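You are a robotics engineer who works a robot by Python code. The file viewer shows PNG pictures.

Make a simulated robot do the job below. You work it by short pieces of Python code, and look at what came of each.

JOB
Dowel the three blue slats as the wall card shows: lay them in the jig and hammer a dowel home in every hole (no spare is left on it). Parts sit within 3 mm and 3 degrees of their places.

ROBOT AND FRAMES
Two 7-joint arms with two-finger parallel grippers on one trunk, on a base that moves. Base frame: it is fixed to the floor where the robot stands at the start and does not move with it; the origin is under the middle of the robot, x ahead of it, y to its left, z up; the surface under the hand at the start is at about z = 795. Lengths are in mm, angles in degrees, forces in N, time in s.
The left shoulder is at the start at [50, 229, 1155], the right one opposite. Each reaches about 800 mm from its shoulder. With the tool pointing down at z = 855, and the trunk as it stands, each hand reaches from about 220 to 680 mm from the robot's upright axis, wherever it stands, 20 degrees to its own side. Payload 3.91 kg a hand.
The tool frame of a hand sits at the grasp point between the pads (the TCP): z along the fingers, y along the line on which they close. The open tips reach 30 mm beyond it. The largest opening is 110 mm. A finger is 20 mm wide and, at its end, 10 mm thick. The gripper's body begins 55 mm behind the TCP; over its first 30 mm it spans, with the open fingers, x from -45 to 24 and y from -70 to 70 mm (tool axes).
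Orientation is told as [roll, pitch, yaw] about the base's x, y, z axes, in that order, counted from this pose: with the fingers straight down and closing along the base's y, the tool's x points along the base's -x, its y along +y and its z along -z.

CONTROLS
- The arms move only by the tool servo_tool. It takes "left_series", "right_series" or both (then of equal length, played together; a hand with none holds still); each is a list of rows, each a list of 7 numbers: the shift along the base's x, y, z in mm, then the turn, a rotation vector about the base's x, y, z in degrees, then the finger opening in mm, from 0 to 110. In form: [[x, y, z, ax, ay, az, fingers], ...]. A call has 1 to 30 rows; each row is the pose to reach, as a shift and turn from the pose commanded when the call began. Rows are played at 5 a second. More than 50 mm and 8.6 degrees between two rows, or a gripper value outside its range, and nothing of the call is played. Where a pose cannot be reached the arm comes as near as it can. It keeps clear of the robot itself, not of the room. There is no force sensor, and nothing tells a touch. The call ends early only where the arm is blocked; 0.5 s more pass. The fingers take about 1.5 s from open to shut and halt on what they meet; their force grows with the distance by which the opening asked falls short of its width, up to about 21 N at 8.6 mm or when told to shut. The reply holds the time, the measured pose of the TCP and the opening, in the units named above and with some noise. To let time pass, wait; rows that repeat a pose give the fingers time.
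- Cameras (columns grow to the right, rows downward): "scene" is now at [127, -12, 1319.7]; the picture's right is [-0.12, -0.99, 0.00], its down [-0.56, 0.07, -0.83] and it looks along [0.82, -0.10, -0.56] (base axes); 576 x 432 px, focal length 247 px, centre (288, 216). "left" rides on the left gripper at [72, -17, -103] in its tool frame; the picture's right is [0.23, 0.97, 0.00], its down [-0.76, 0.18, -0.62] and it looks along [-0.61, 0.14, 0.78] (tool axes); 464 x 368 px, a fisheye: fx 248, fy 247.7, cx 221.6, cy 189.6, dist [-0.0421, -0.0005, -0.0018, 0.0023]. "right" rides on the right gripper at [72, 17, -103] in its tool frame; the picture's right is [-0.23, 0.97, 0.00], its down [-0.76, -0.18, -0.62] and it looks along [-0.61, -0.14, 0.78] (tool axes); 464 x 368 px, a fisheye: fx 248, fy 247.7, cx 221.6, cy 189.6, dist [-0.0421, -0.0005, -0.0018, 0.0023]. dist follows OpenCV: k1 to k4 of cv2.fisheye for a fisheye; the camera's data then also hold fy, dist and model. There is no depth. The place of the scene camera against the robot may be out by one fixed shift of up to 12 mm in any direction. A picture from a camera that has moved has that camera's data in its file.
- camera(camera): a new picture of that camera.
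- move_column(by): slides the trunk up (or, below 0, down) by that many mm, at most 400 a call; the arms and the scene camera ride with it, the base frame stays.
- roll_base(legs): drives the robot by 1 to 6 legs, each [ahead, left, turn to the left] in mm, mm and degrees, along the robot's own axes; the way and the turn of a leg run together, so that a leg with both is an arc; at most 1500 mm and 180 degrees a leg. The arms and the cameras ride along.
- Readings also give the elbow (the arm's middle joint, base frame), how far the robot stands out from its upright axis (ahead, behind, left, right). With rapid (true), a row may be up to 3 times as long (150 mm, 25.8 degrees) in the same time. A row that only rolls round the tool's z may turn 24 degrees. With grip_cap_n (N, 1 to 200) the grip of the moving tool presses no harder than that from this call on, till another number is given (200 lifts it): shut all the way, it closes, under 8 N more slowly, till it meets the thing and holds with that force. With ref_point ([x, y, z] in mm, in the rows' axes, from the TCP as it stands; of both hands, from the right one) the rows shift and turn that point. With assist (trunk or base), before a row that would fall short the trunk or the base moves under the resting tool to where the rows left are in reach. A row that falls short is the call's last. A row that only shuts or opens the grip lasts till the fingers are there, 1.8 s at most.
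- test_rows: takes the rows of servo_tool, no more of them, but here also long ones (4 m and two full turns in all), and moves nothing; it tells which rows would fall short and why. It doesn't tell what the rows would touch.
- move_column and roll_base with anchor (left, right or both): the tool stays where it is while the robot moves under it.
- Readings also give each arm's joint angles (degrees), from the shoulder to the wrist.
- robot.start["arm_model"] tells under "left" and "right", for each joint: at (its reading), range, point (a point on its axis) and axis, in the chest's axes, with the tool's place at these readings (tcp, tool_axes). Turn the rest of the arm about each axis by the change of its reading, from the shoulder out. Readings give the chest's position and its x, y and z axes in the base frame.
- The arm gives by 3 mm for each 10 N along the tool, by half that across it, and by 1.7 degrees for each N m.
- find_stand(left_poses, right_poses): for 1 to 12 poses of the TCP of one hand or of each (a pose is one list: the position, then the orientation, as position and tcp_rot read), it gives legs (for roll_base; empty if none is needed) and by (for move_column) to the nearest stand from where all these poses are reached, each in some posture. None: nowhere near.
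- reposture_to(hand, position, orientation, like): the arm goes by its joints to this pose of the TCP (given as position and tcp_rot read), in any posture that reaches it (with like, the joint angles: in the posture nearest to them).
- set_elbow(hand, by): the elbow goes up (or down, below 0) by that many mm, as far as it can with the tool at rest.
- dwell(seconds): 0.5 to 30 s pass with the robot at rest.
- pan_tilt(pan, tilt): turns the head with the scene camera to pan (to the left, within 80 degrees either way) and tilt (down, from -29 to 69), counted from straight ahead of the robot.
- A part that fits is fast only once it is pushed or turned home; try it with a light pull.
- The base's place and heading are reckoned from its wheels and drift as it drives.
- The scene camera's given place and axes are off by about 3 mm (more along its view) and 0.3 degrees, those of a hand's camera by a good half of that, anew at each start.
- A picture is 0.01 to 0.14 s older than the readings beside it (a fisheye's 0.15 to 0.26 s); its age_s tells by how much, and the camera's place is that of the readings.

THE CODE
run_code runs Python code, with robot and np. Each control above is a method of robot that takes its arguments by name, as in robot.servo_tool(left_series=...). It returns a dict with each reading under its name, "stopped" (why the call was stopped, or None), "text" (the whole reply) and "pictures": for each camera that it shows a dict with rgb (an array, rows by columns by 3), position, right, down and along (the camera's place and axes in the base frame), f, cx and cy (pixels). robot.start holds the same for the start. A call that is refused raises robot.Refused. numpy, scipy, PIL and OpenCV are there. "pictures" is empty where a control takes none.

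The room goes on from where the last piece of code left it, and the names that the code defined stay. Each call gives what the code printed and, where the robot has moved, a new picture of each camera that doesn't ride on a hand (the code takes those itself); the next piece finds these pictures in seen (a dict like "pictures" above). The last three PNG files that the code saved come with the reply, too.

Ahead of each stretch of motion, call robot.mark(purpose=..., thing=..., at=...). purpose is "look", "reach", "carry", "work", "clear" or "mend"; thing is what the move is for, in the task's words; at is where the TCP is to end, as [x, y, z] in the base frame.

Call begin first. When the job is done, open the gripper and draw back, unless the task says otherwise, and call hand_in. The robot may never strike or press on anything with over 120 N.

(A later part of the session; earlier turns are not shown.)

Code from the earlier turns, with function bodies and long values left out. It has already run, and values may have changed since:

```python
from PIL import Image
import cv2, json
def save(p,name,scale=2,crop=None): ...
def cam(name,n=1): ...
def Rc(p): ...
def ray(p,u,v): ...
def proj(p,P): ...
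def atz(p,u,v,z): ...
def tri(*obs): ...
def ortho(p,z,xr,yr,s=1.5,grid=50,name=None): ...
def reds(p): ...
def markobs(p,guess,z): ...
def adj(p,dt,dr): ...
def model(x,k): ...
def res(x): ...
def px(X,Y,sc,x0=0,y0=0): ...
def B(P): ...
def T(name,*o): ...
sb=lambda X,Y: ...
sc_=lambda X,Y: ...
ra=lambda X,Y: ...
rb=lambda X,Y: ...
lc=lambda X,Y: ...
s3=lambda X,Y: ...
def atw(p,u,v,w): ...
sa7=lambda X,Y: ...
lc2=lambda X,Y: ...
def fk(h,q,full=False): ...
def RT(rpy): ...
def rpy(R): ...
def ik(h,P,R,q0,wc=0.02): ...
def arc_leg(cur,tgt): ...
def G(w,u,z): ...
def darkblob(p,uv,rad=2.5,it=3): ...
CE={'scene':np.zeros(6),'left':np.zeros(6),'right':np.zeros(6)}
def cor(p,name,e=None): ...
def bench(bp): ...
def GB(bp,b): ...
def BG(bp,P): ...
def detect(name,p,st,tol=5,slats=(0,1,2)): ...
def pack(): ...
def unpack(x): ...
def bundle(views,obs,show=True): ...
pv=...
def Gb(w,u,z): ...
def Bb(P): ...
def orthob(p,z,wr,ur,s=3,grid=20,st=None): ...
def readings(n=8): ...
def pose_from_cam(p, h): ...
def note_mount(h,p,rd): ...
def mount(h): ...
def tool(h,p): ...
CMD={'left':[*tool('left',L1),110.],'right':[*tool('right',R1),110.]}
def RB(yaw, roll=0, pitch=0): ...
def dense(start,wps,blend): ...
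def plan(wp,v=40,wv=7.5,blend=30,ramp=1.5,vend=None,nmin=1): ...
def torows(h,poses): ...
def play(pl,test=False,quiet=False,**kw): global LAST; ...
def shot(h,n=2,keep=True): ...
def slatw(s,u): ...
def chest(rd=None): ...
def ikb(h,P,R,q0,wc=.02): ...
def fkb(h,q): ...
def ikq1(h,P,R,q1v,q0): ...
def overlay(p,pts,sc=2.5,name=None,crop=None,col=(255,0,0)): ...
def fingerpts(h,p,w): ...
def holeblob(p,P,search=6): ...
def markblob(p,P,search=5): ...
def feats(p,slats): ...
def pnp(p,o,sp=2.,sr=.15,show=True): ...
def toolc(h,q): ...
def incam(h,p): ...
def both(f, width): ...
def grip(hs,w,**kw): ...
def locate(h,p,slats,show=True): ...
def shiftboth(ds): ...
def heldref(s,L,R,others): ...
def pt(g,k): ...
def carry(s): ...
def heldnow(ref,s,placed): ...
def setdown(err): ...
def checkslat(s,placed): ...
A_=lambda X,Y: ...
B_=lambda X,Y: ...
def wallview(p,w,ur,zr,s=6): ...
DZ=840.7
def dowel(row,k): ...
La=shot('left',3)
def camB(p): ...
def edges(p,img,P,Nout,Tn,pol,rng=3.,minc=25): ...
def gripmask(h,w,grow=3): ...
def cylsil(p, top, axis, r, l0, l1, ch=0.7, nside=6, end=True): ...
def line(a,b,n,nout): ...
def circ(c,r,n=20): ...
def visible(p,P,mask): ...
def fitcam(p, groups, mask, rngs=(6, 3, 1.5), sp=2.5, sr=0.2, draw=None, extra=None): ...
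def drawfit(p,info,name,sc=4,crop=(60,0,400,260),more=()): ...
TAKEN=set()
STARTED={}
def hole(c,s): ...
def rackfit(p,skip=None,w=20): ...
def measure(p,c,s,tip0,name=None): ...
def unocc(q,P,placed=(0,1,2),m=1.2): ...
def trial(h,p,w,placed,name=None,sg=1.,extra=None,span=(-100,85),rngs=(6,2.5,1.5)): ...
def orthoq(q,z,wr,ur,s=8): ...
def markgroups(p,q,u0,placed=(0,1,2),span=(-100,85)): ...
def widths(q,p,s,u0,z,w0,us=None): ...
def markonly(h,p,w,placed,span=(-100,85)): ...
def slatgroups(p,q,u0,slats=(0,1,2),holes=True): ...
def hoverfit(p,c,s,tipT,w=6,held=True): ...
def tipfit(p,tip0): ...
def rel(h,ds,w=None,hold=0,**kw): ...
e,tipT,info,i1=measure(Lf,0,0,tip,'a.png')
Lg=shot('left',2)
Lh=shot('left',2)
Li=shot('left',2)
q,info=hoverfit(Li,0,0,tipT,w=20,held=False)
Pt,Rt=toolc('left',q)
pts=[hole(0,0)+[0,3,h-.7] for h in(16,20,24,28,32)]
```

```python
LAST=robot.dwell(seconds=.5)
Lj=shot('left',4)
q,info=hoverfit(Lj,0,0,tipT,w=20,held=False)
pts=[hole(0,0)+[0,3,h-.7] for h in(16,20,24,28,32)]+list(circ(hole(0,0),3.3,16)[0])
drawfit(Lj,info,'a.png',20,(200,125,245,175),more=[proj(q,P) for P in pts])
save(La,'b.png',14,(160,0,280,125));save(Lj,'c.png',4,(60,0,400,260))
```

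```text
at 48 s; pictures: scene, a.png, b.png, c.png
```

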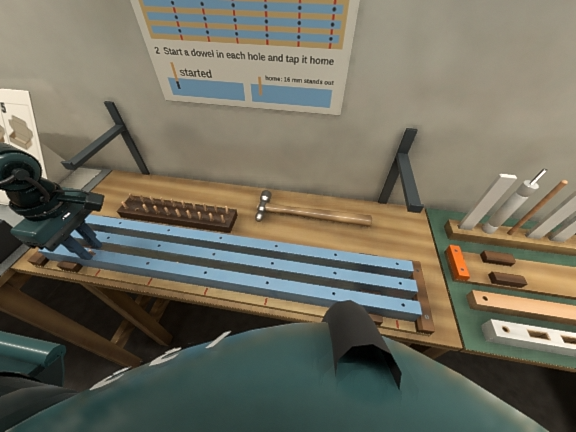

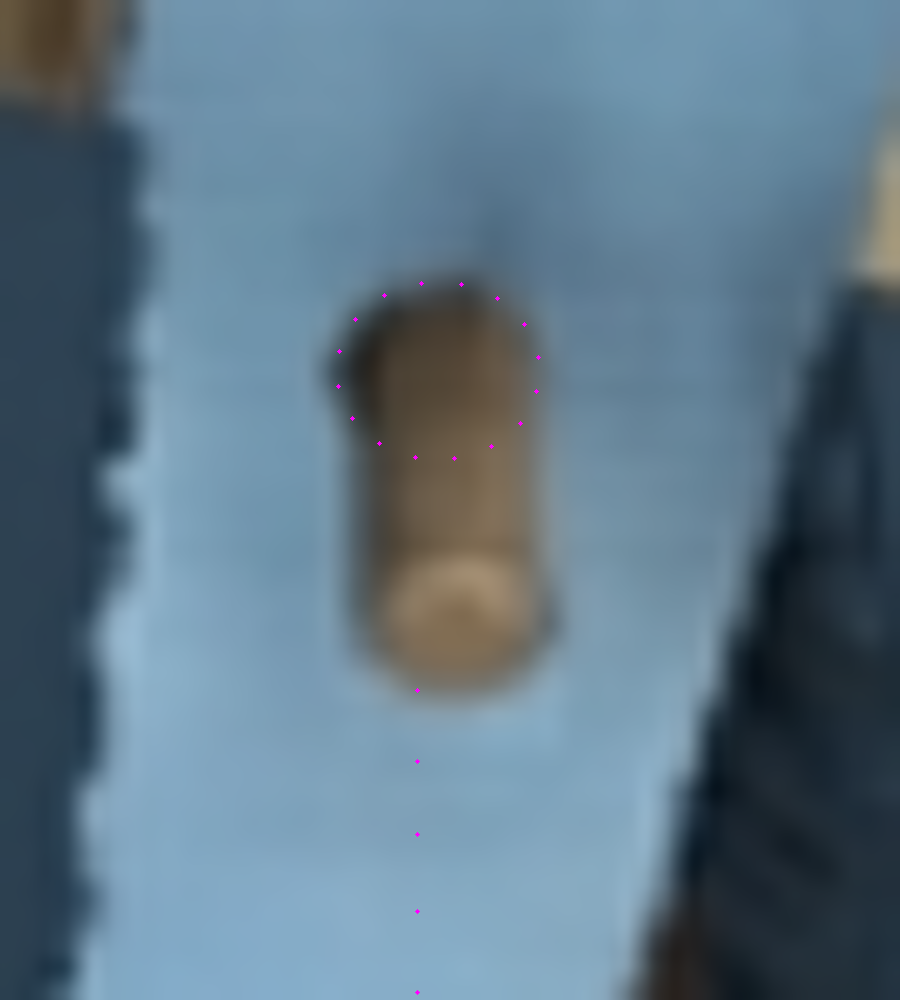

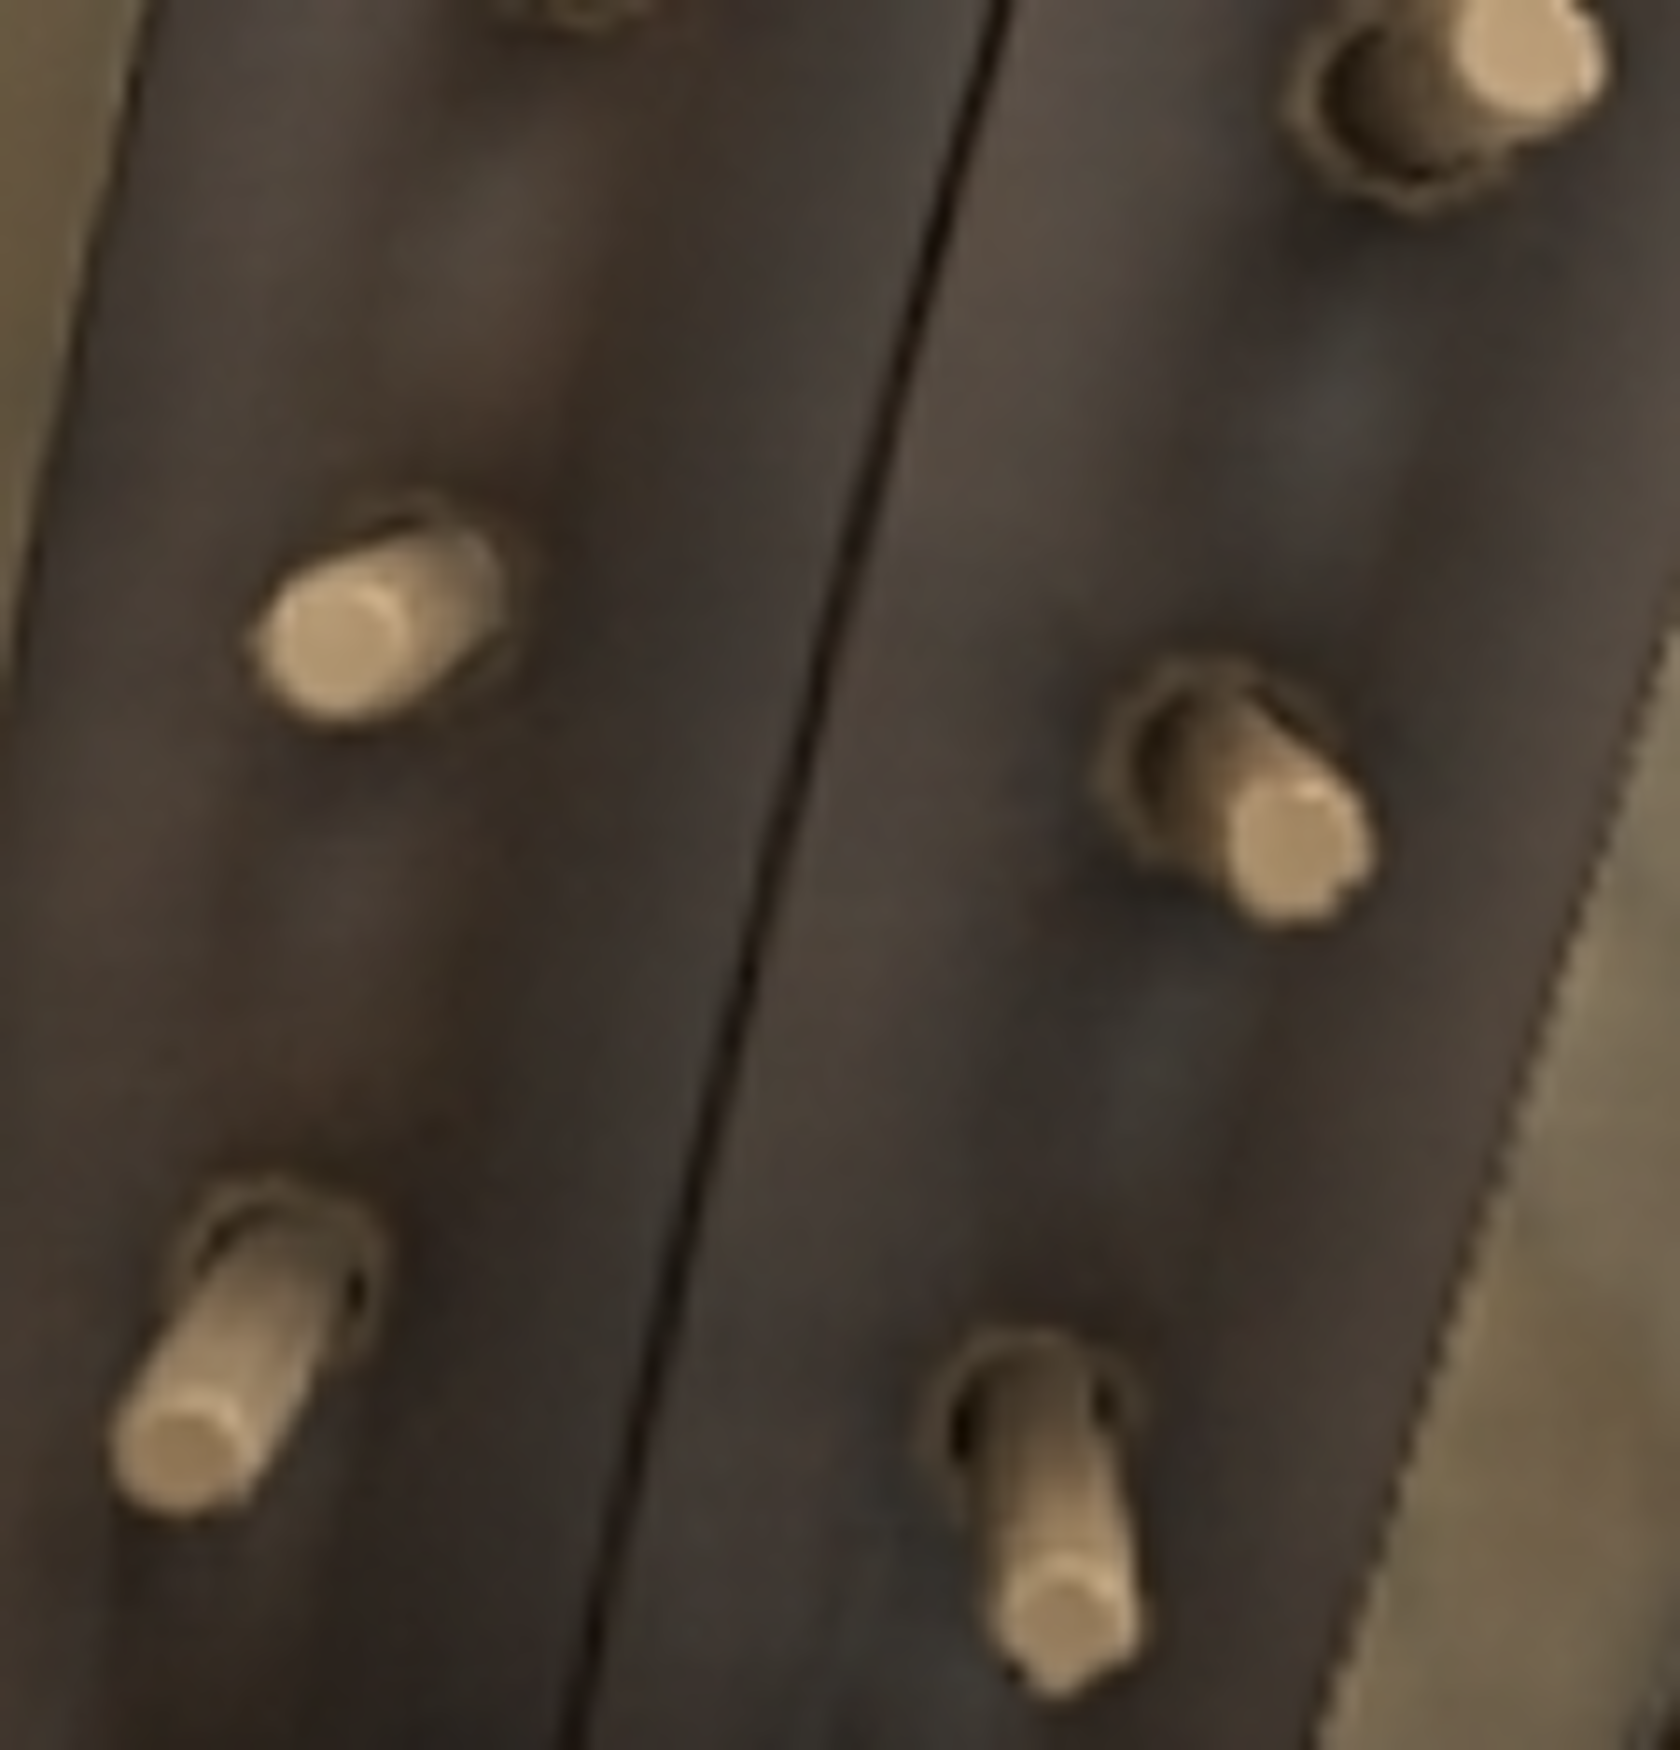

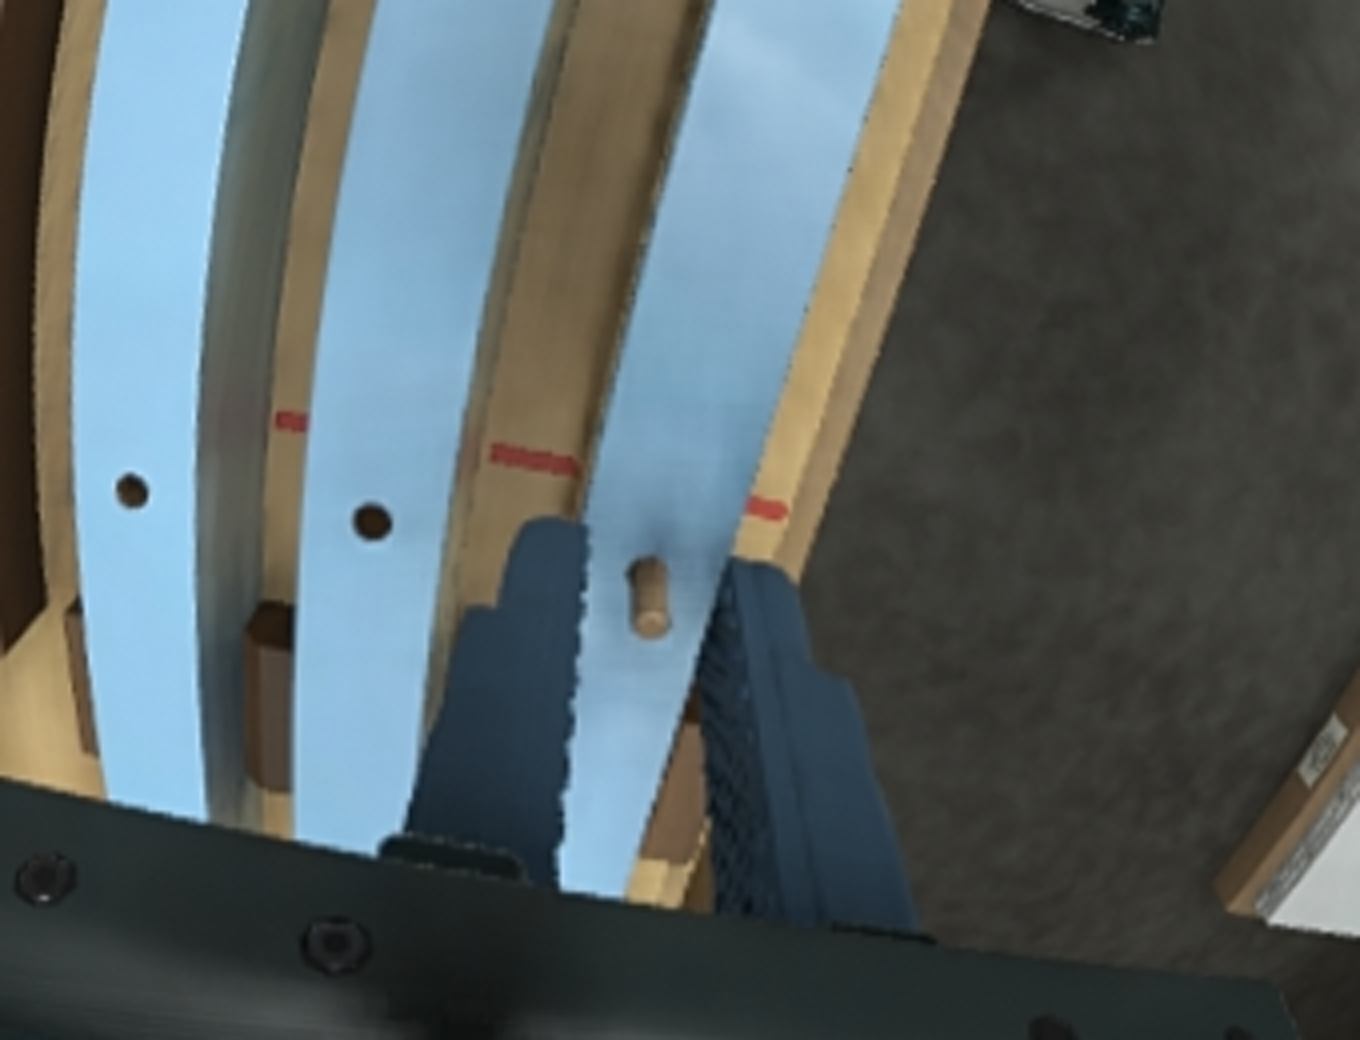

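```python
robot.mark(purpose='mend',thing='loose dowel',at=(CMD['left'][0]-[0,0,7.5]).tolist())
rel('left',[(-.8,1.0,-4),(-.8,1.0,-7.5)])
grip(('left',),0)
Lk=shot('left',2);q,info=hoverfit(Lk,0,0,tipT);Pt,Rt=toolc('left',q);tip=Rt.T@(hole(0,0)+[0,0,16-40]-Pt);print('tool',Pt,'tip',tip)
rel('left',[(0,0,4),(0,0,14),(0,0,26),(0,0,31)],hold=2)
del STARTED[(0,0)]
Ll=shot('left',2);e,tipT,info,i1=measure(Ll,0,0,tip,'a.png');save(Lk,'b.png',10,(180,100,260,185))
```

```text
left t 49.0 cmd [ 22.5    1.65 879.86] read [ 23.47   2.31 879.3 ] rot err [ 0.02  0.1  -0.06] w 19.6 [94.2, 94.9, -109.6, 110.8, -95.9, 75.8, -73.1]
left t 49.8 cmd [ 22.5    1.65 879.86] read [ 23.02   1.42 879.7 ] rot err [ 0.02  0.1  -0.06] w 4.6 [94.1, 95.0, -109.5, 110.9, -95.9, 75.8, -73.0]
tool [ 21.15  -0.04 878.53] tip [-0.14 -0.37 57.39]
left t 51.1 cmd [ 22.5    1.65 910.86] read [ 21.8    1.41 909.4 ] rot err [ 0.02  0.1  -0.06] w 4.6 [95.9, 96.4, -105.3, 112.2, -94.1, 81.6, -73.5]
 tipT [-0.89 -0.3  57.39] arc 8 tool [ 20.73   0.34 909.29] tip-hole [-0.42  1.04  6.76] hole pts 23 med 0.1 tilt [ 0.2  -0.01]
at 51 s; pictures: scene, a.png, b.png
```

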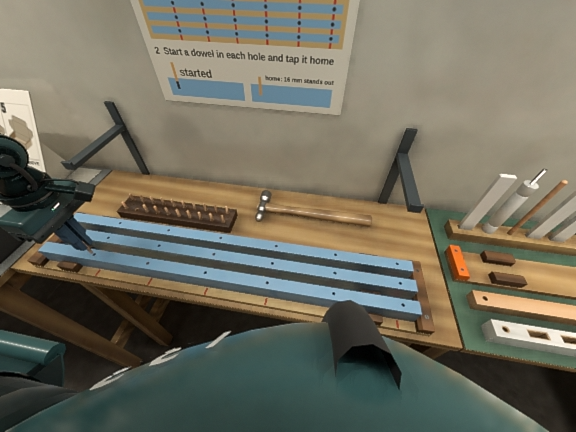

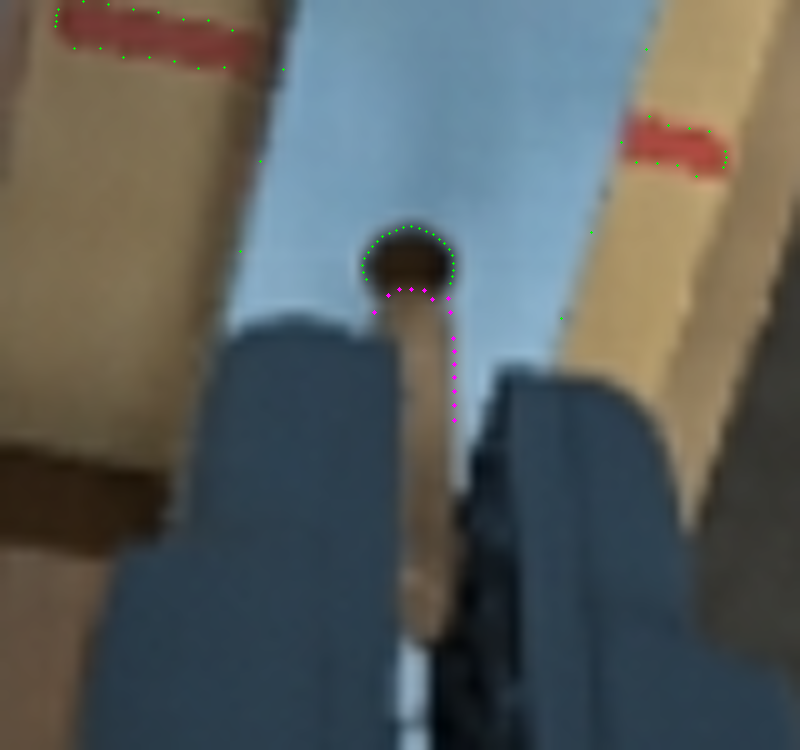

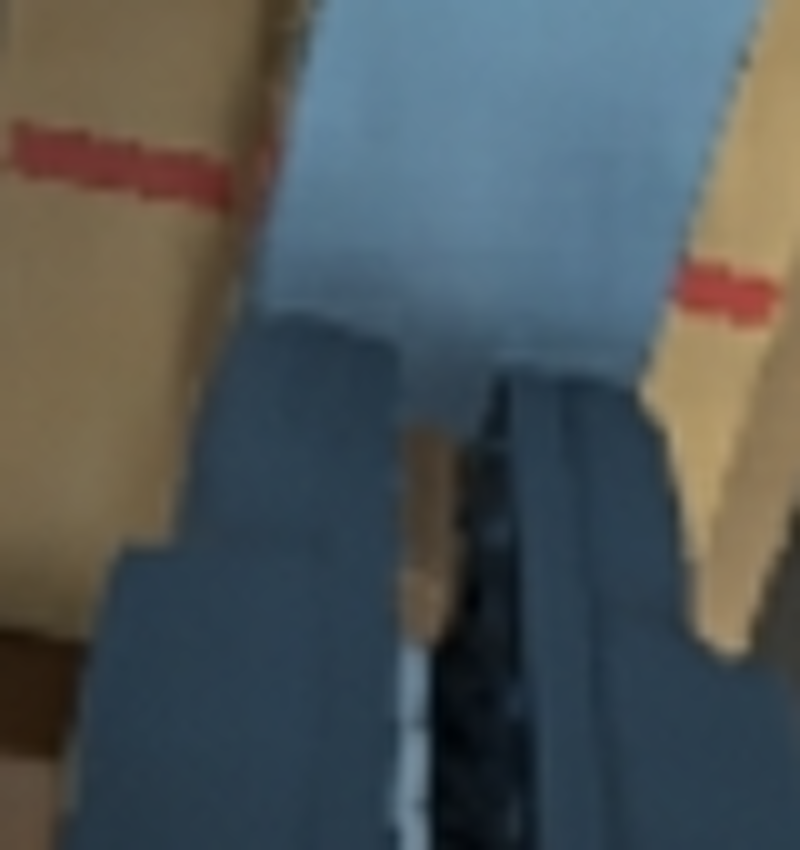

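```python
def tiperr(p,c,s,tipT,name=None):
    q,info=hoverfit(p,c,s,tipT);Pt,Rt=toolc('left',q);e=Pt+Rt@tipT-hole(c,s)-info['sh'].get(('h',c,s),info['sh'].get(('s',s),0))
    g=toolc('left',camB(cor(p,'left')))[0];print(' tip-hole',e,'tool',Pt,'given-tool',g-Pt,'pts',info['cnt'].get(('h',c,s)),round(info['med'],2))
    if name: drawfit(p,info,name,10,(180,100,260,185))
    return e
tipT=np.array([-.25,-.33,57.39])
rel('left',[(.3,-.3,-2.5),(.3,-.3,-5)],hold=2)
Lm=shot('left',2);e=tiperr(Lm,0,0,tipT,'a.png')
```

```text
left t 52.0 cmd [ 22.8    1.35 905.86] read [ 22.42   1.92 905.2 ] rot err [ 0.02  0.1  -0.06] w 4.6 [95.4, 96.2, -105.7, 112.0, -94.4, 80.7, -73.4]
 tip-hole [-0.21  0.25  1.84] tool [ 21.     0.41 904.37] given-tool [ 1.05  2.21 -0.39] pts 8 0.09
at 52 s; pictures: scene, a.png
```

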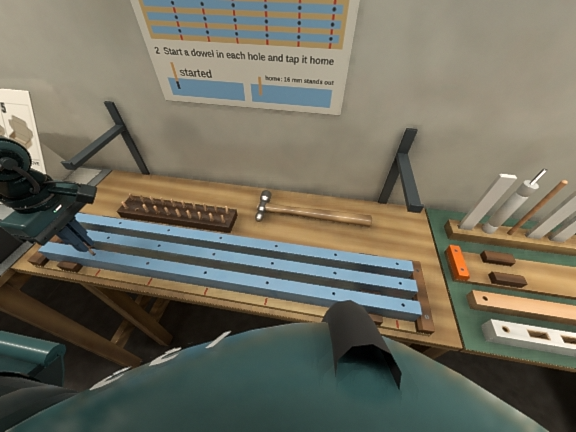

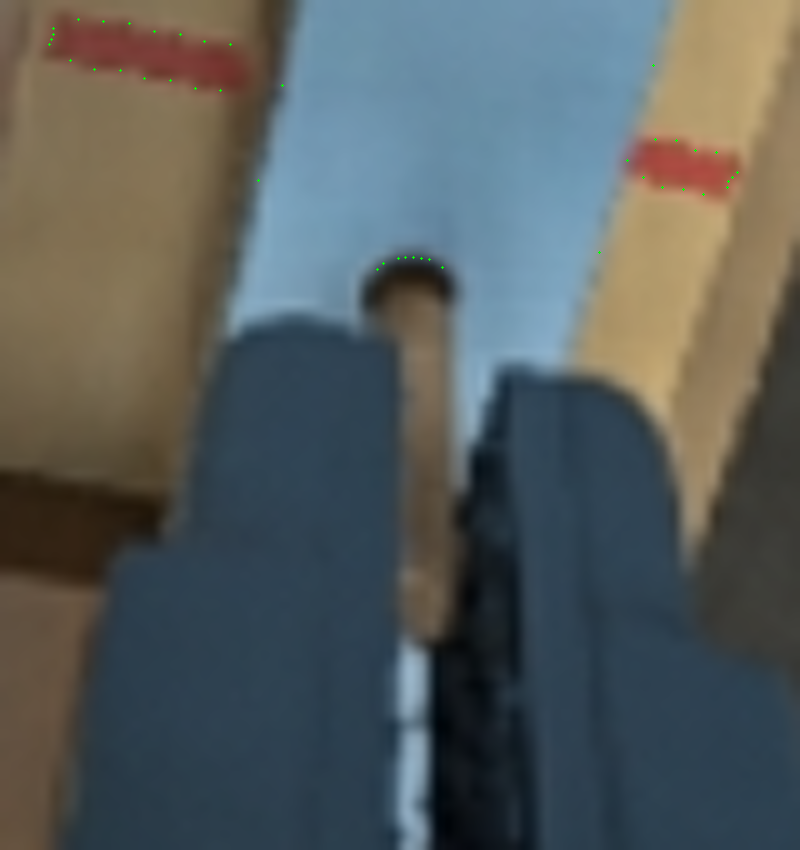

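```python
robot.mark(purpose='work',thing='dowel',at=(CMD['left'][0]-[0,0,11.5]).tolist())
ims=[]
for ds in ([(.1,-.3,-2),(.1,-.3,-4),(.1,-.3,-6)],[(0,0,-2),(0,0,-4)],[(0,0,-1.5),(0,0,-3)]):
    rel('left',ds,hold=1)
    p=shot('left',2);e=tiperr(p,0,0,tipT);STARTED[(0,0)]=1;ims.append(cv2.resize(p['rgb'][115:180,195:250],None,fx=10,fy=10,interpolation=cv2.INTER_CUBIC))
Image.fromarray(np.hstack(ims)).save('a.png')
```

```text
left t 52.9 cmd [ 22.9    1.05 899.86] read [ 22.09   2.68 900.8 ] rot err [ 0.02  0.1  -0.06] w 4.6 [94.8, 96.0, -106.2, 111.8, -94.7, 79.7, -73.4]
 tip-hole [-0.46  0.46 -2.3 ] tool [ 20.8    0.34 900.22] given-tool [ 0.38  3.47 -1.47] pts None 0.09
left t 53.6 cmd [ 22.9    1.05 895.86] read [ 23.5   1.  896.1] rot err [-0.08  0.12 -0.06] w 4.6 [94.4, 95.7, -106.5, 111.5, -94.8, 78.9, -73.3]
 tip-hole [ 0.63  0.55 -6.47] tool [ 21.76   0.52 896.05] given-tool [-0.03  2.96 -0.09] pts None 0.08
left t 54.4 cmd [ 22.9    1.05 892.86] read [ 22.99   2.74 891.4 ] rot err [ 0.02  0.1  -0.06] w 4.6 [93.9, 95.5, -106.9, 111.4, -95.1, 78.1, -73.2]
 tip-hole [ 0.48  0.42 -9.97] tool [ 21.82   0.27 892.55] given-tool [ 0.97  2.98 -1.14] pts None 0.1
at 54 s; pictures: scene, a.png
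```

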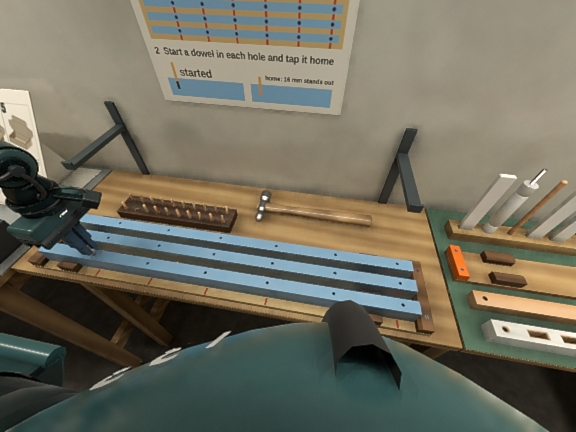

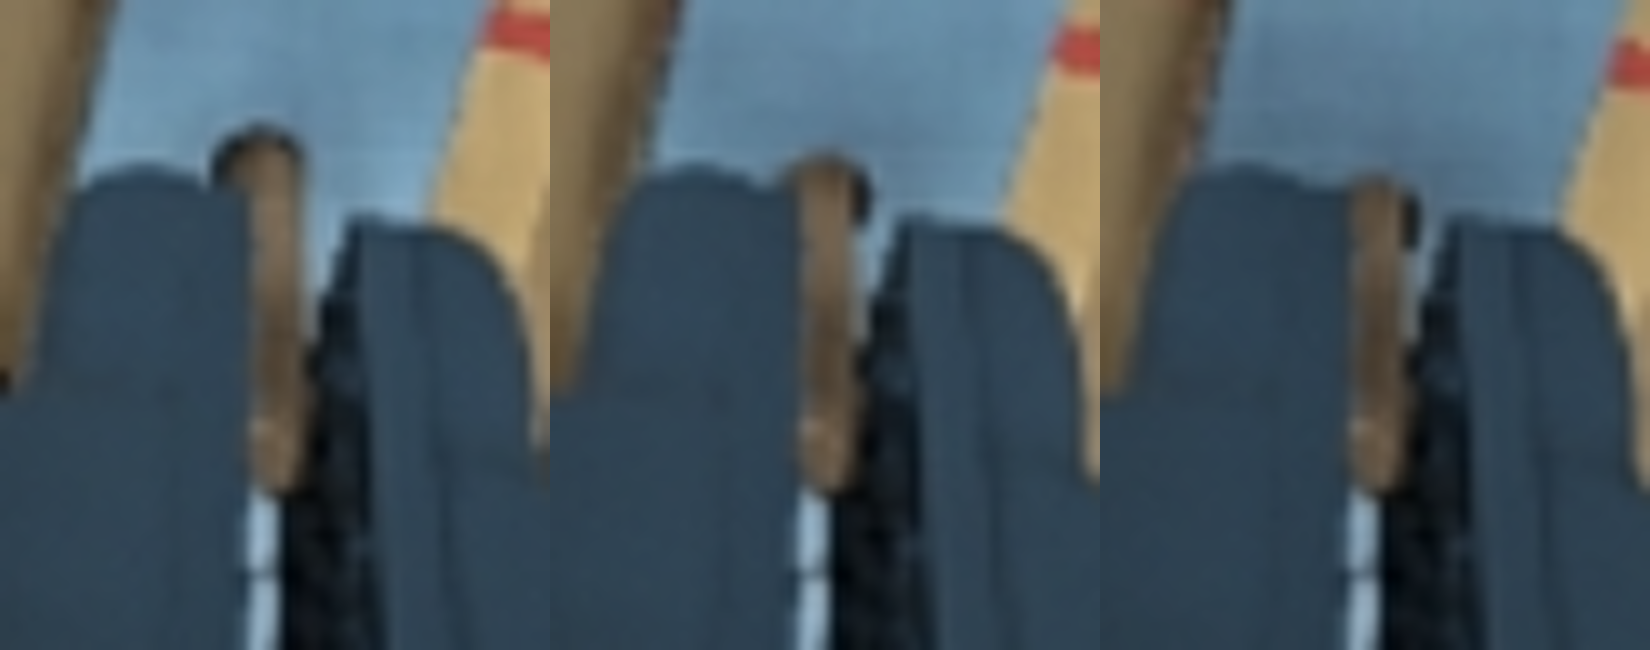

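```python
robot.mark(purpose='clear',thing='dowel',at=(CMD['left'][0]+[0,0,35]).tolist())
grip(('left',),20)
Ln=shot('left',2)
q,info=hoverfit(Ln,0,0,tipT,w=20,held=False);Pt,Rt=toolc('left',q);print('tool',Pt)
pts=[hole(0,0)+[0,3,h-.7] for h in(16,20,24,28,32)]+list(circ(hole(0,0),3.3,16)[0])
drawfit(Ln,info,'a.png',14,(190,115,255,180),more=[proj(q,P) for P in pts])
```

```text
left t 55.0 cmd [ 22.9    1.05 892.86] read [ 22.99   2.74 891.3 ] rot err [ 0.02  0.1  -0.06] w 19.8 [93.9, 95.5, -106.9, 111.3, -95.1, 78.1, -73.2]
tool [ 21.88   0.44 891.22]
at 55 s; pictures: scene, a.png
```

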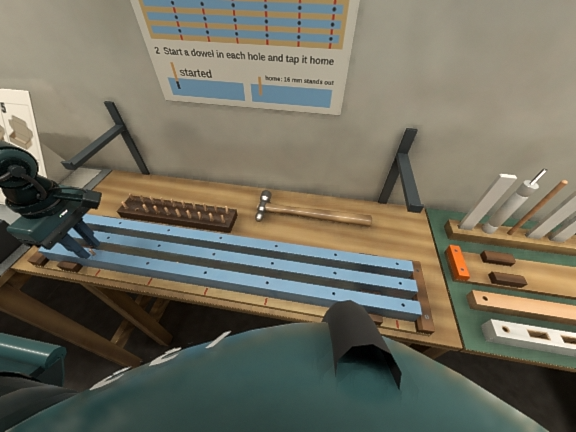

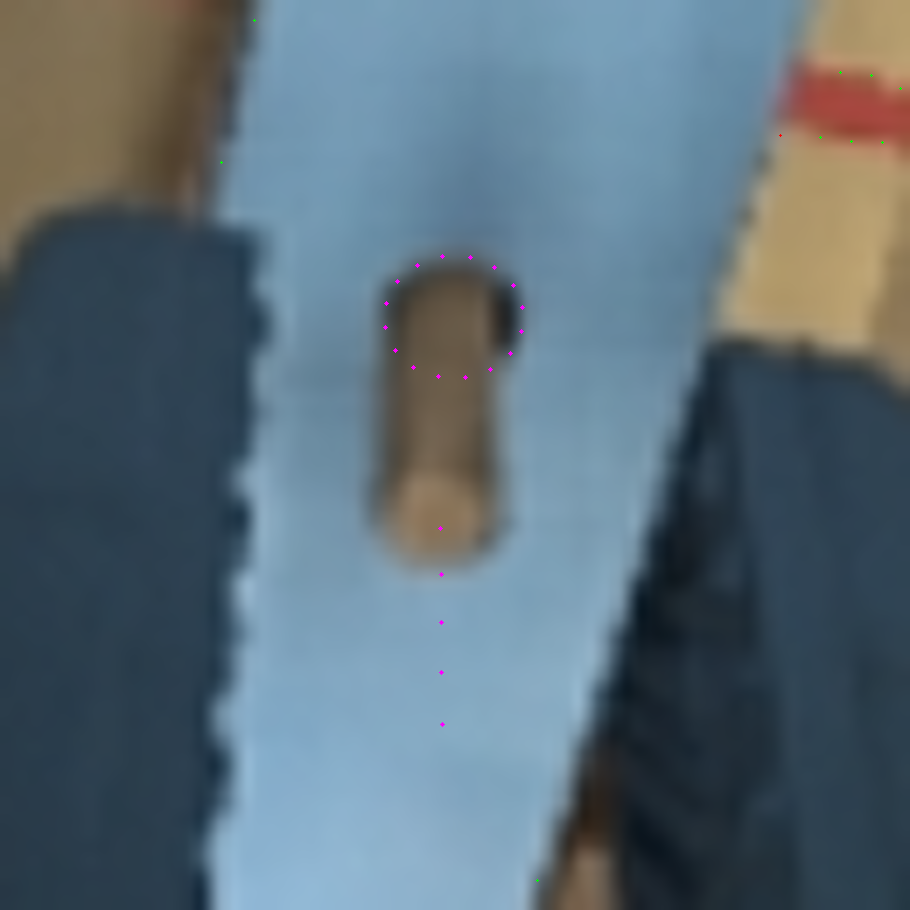

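```python
LAST=robot.dwell(seconds=.5)
Lo=shot('left',3);q,info=hoverfit(Lo,0,0,tipT,w=20,held=False)
drawfit(Lo,info,'a.png',14,(190,115,255,180),more=[proj(q,P) for P in pts])
S4=cam('scene',6);S4c=camB(cor(S4,'scene',CE['scene']+pv[3]))
overlay(S4c,[hole(0,0)+[0,0,h] for h in(0,16,24,32)]+[hole(1,s) for s in range(3)]+[hole(0,s) for s in range(3)],14,'b.png',(70,215,175,275))
```

```text
at 56 s; pictures: scene, a.png, b.png
```

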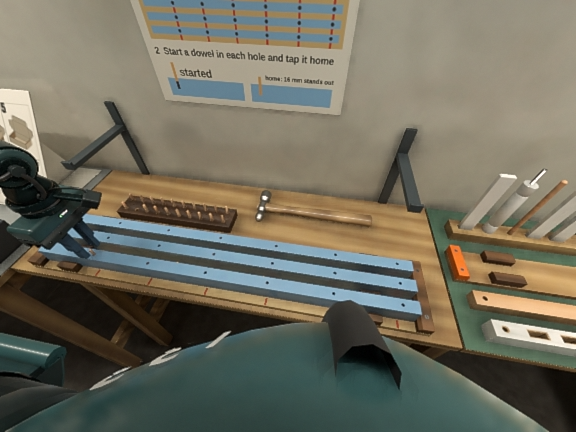

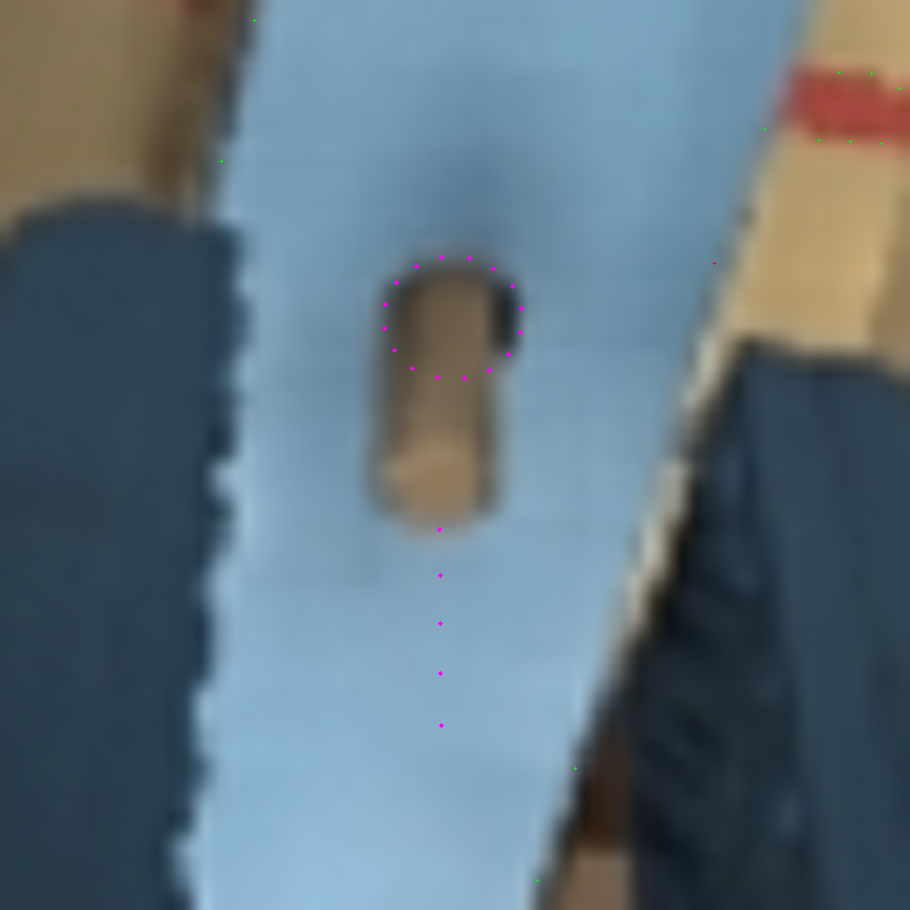

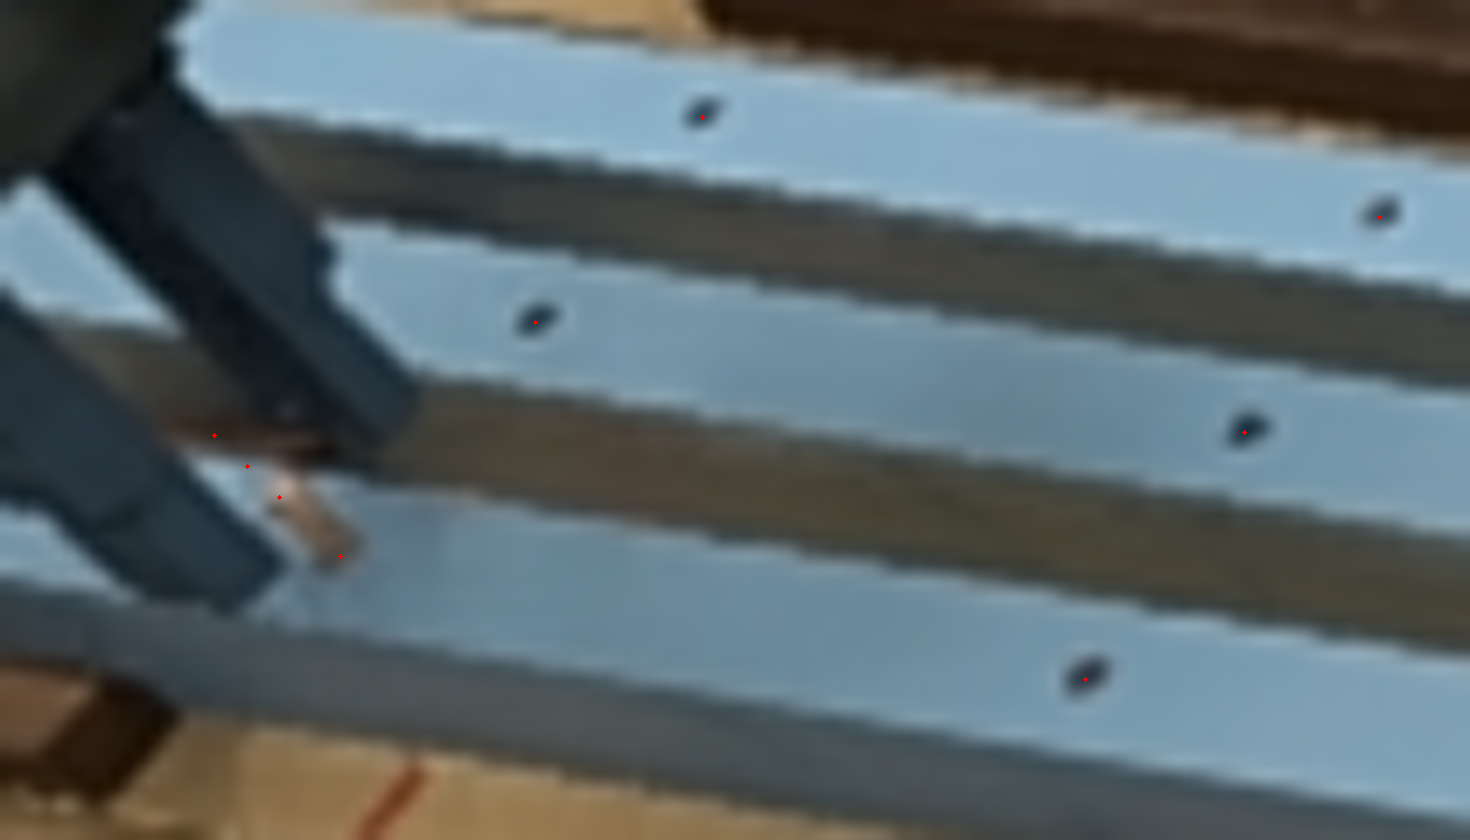

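```python
LO=np.array([.9,.6,2.])
def fetch(row,k):
    d=dowel(row,k);zg=DZ-14.5+30;c0=Bb(CMD['left'][0]);T_=np.array([d[0],d[1],zg])+LO
    robot.mark(purpose='reach',thing='dowel',at=Gb(*T_).tolist())
    zt=922
    play(plan({'left':[(Gb(c0[0],c0[1],zt),RB(90),20),(Gb(T_[0],T_[1],zt-8),RB(90),20),(Gb(*T_),RB(90),20)]},v=42,blend=[14,26],ramp=2),quiet=True)
    rr=grip(('left',),0,quiet=True)
    p=shot('left',2);q,info=rackfit(p,skip=(row,k),w=6);Pt,Rt=toolc('left',q);tip=Rt.T@(d-[0,0,40]-Pt);TAKEN.add((row,k))
    print('grip',(row,k),'w',rr['left_width'],'cmd-tool',Bb(CMD['left'][0])-Pt,'tip',tip,'med',round(info['med'],2),'n',info['n'],'x',info['x'][:3])
    return tip,p,info
def bring(c,s,tip,HOV=5.,lo=np.array([1.5,1.,1.7])):
    H=hole(c,s);tgt=H+[-.3,tip[0],tip[2]+HOV]+lo;c0=Bb(CMD['left'][0])
    robot.mark(purpose='carry',thing='dowel',at=Gb(*(tgt-[0,0,HOV+10])).tolist())
    pl=plan({'left':[(Gb(c0[0],c0[1],c0[2]+22),RB(90),0),(Gb(c0[0],c0[1],942),RB(90),0),(Gb(tgt[0],tgt[1],946),RB(90),0),(Gb(*tgt),RB(90),0)]},v=42,blend=[0,45,26],ramp=2.5)
    pl['left']+=[pl['left'][-1]]*2
    play(pl,quiet=True)
    p=shot('left',2);t2,_,ne=tipfit(p,tip+[-.65,0,0]);print(' tip by picture',t2+[.65,0,0],ne)
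    tipT=np.array([.5*(tip[0]+t2[0]+.65) if ne>=3 else tip[0],-.33,tip[2]])
    e=tiperr(p,c,s,tipT,'a.png');print(' cmd-tool',Bb(CMD['left'][0])-(H+e+[-.33,tipT[0],tipT[2]]))
    return e,tipT,p
tip,Pg,info=fetch(1,1);drawfit(Pg,info,'b.png')
e,tipT,Ph=bring(0,1,tip)
```

```text
grip (1, 1) w 4.3 cmd-tool [ 1.1  -0.46  3.09] tip [ 1.13 -0.51 54.41] med 0.09 n 202 x [-0.31 -2.24 -1.74]
 tip by picture [ 0.94 -0.46 54.41] 7
 tip-hole [-1.44  0.27  4.98] tool [ 65.21   1.19 904.52] given-tool [0.37 3.35 0.93] pts 18 0.09
 cmd-tool [2.97 0.83 1.72]
at 61 s; pictures: scene, b.png, a.png
```

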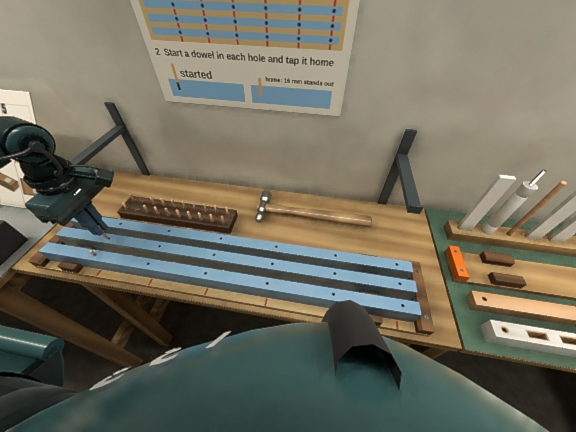

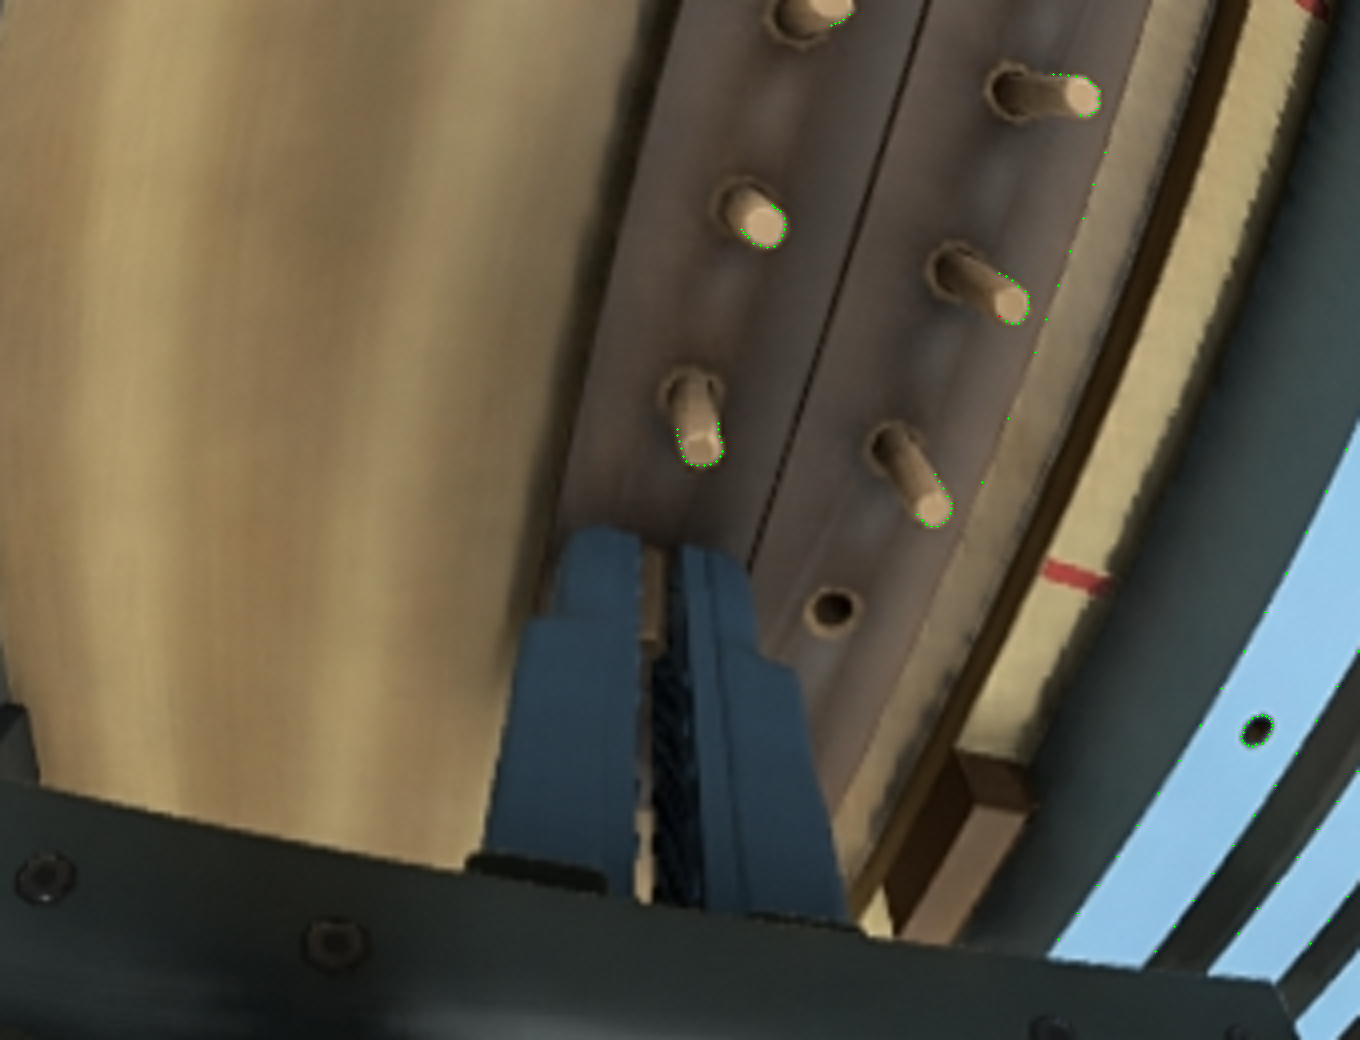

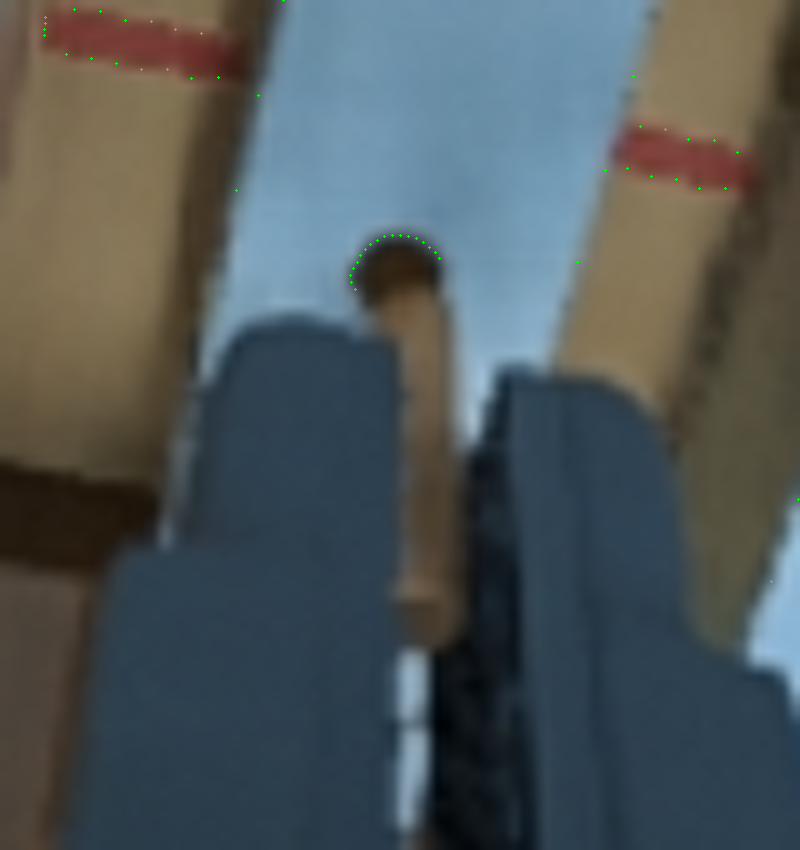

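```python
rel('left',[(1.1,-.27,-2),(1.1,-.27,-4)],hold=2)
p=shot('left',2);e=tiperr(p,0,1,tipT,'a.png')
if np.hypot(*e[:2])<.6:
    robot.mark(purpose='work',thing='dowel',at=(CMD['left'][0]-[0,0,13]).tolist())
    rel('left',[(-e[0]*.6,-e[1]*.6,-z) for z in(3,6,9,13)],hold=2);STARTED[(0,1)]=1
    p=shot('left',2);e=tiperr(p,0,1,tipT,'b.png')
```

```text
left t 61.9 cmd [ 69.2    1.76 902.24] read [ 69.19   2.71 900.6 ] rot err [ 0.03  0.2  -0.06] w 4.3 [98.4, 87.4, -110.2, 103.2, -92.3, 78.6, -73.7]
 tip-hole [-0.14  0.07  1.75] tool [ 66.67   1.12 901.29] given-tool [0.68 2.39 0.84] pts 4 0.11
left t 63.2 cmd [ 69.28   1.72 889.24] read [ 69.33   1.92 889.5 ] rot err [ 0.03  0.2  -0.06] w 4.3 [96.7, 86.6, -111.0, 102.3, -92.7, 76.1, -73.7]
 tip-hole [  0.86   0.05 -12.05] tool [ 67.58   1.06 887.49] given-tool [ 0.3   3.36 -0.47] pts None 0.13
at 63 s; pictures: scene, a.png, b.png
```

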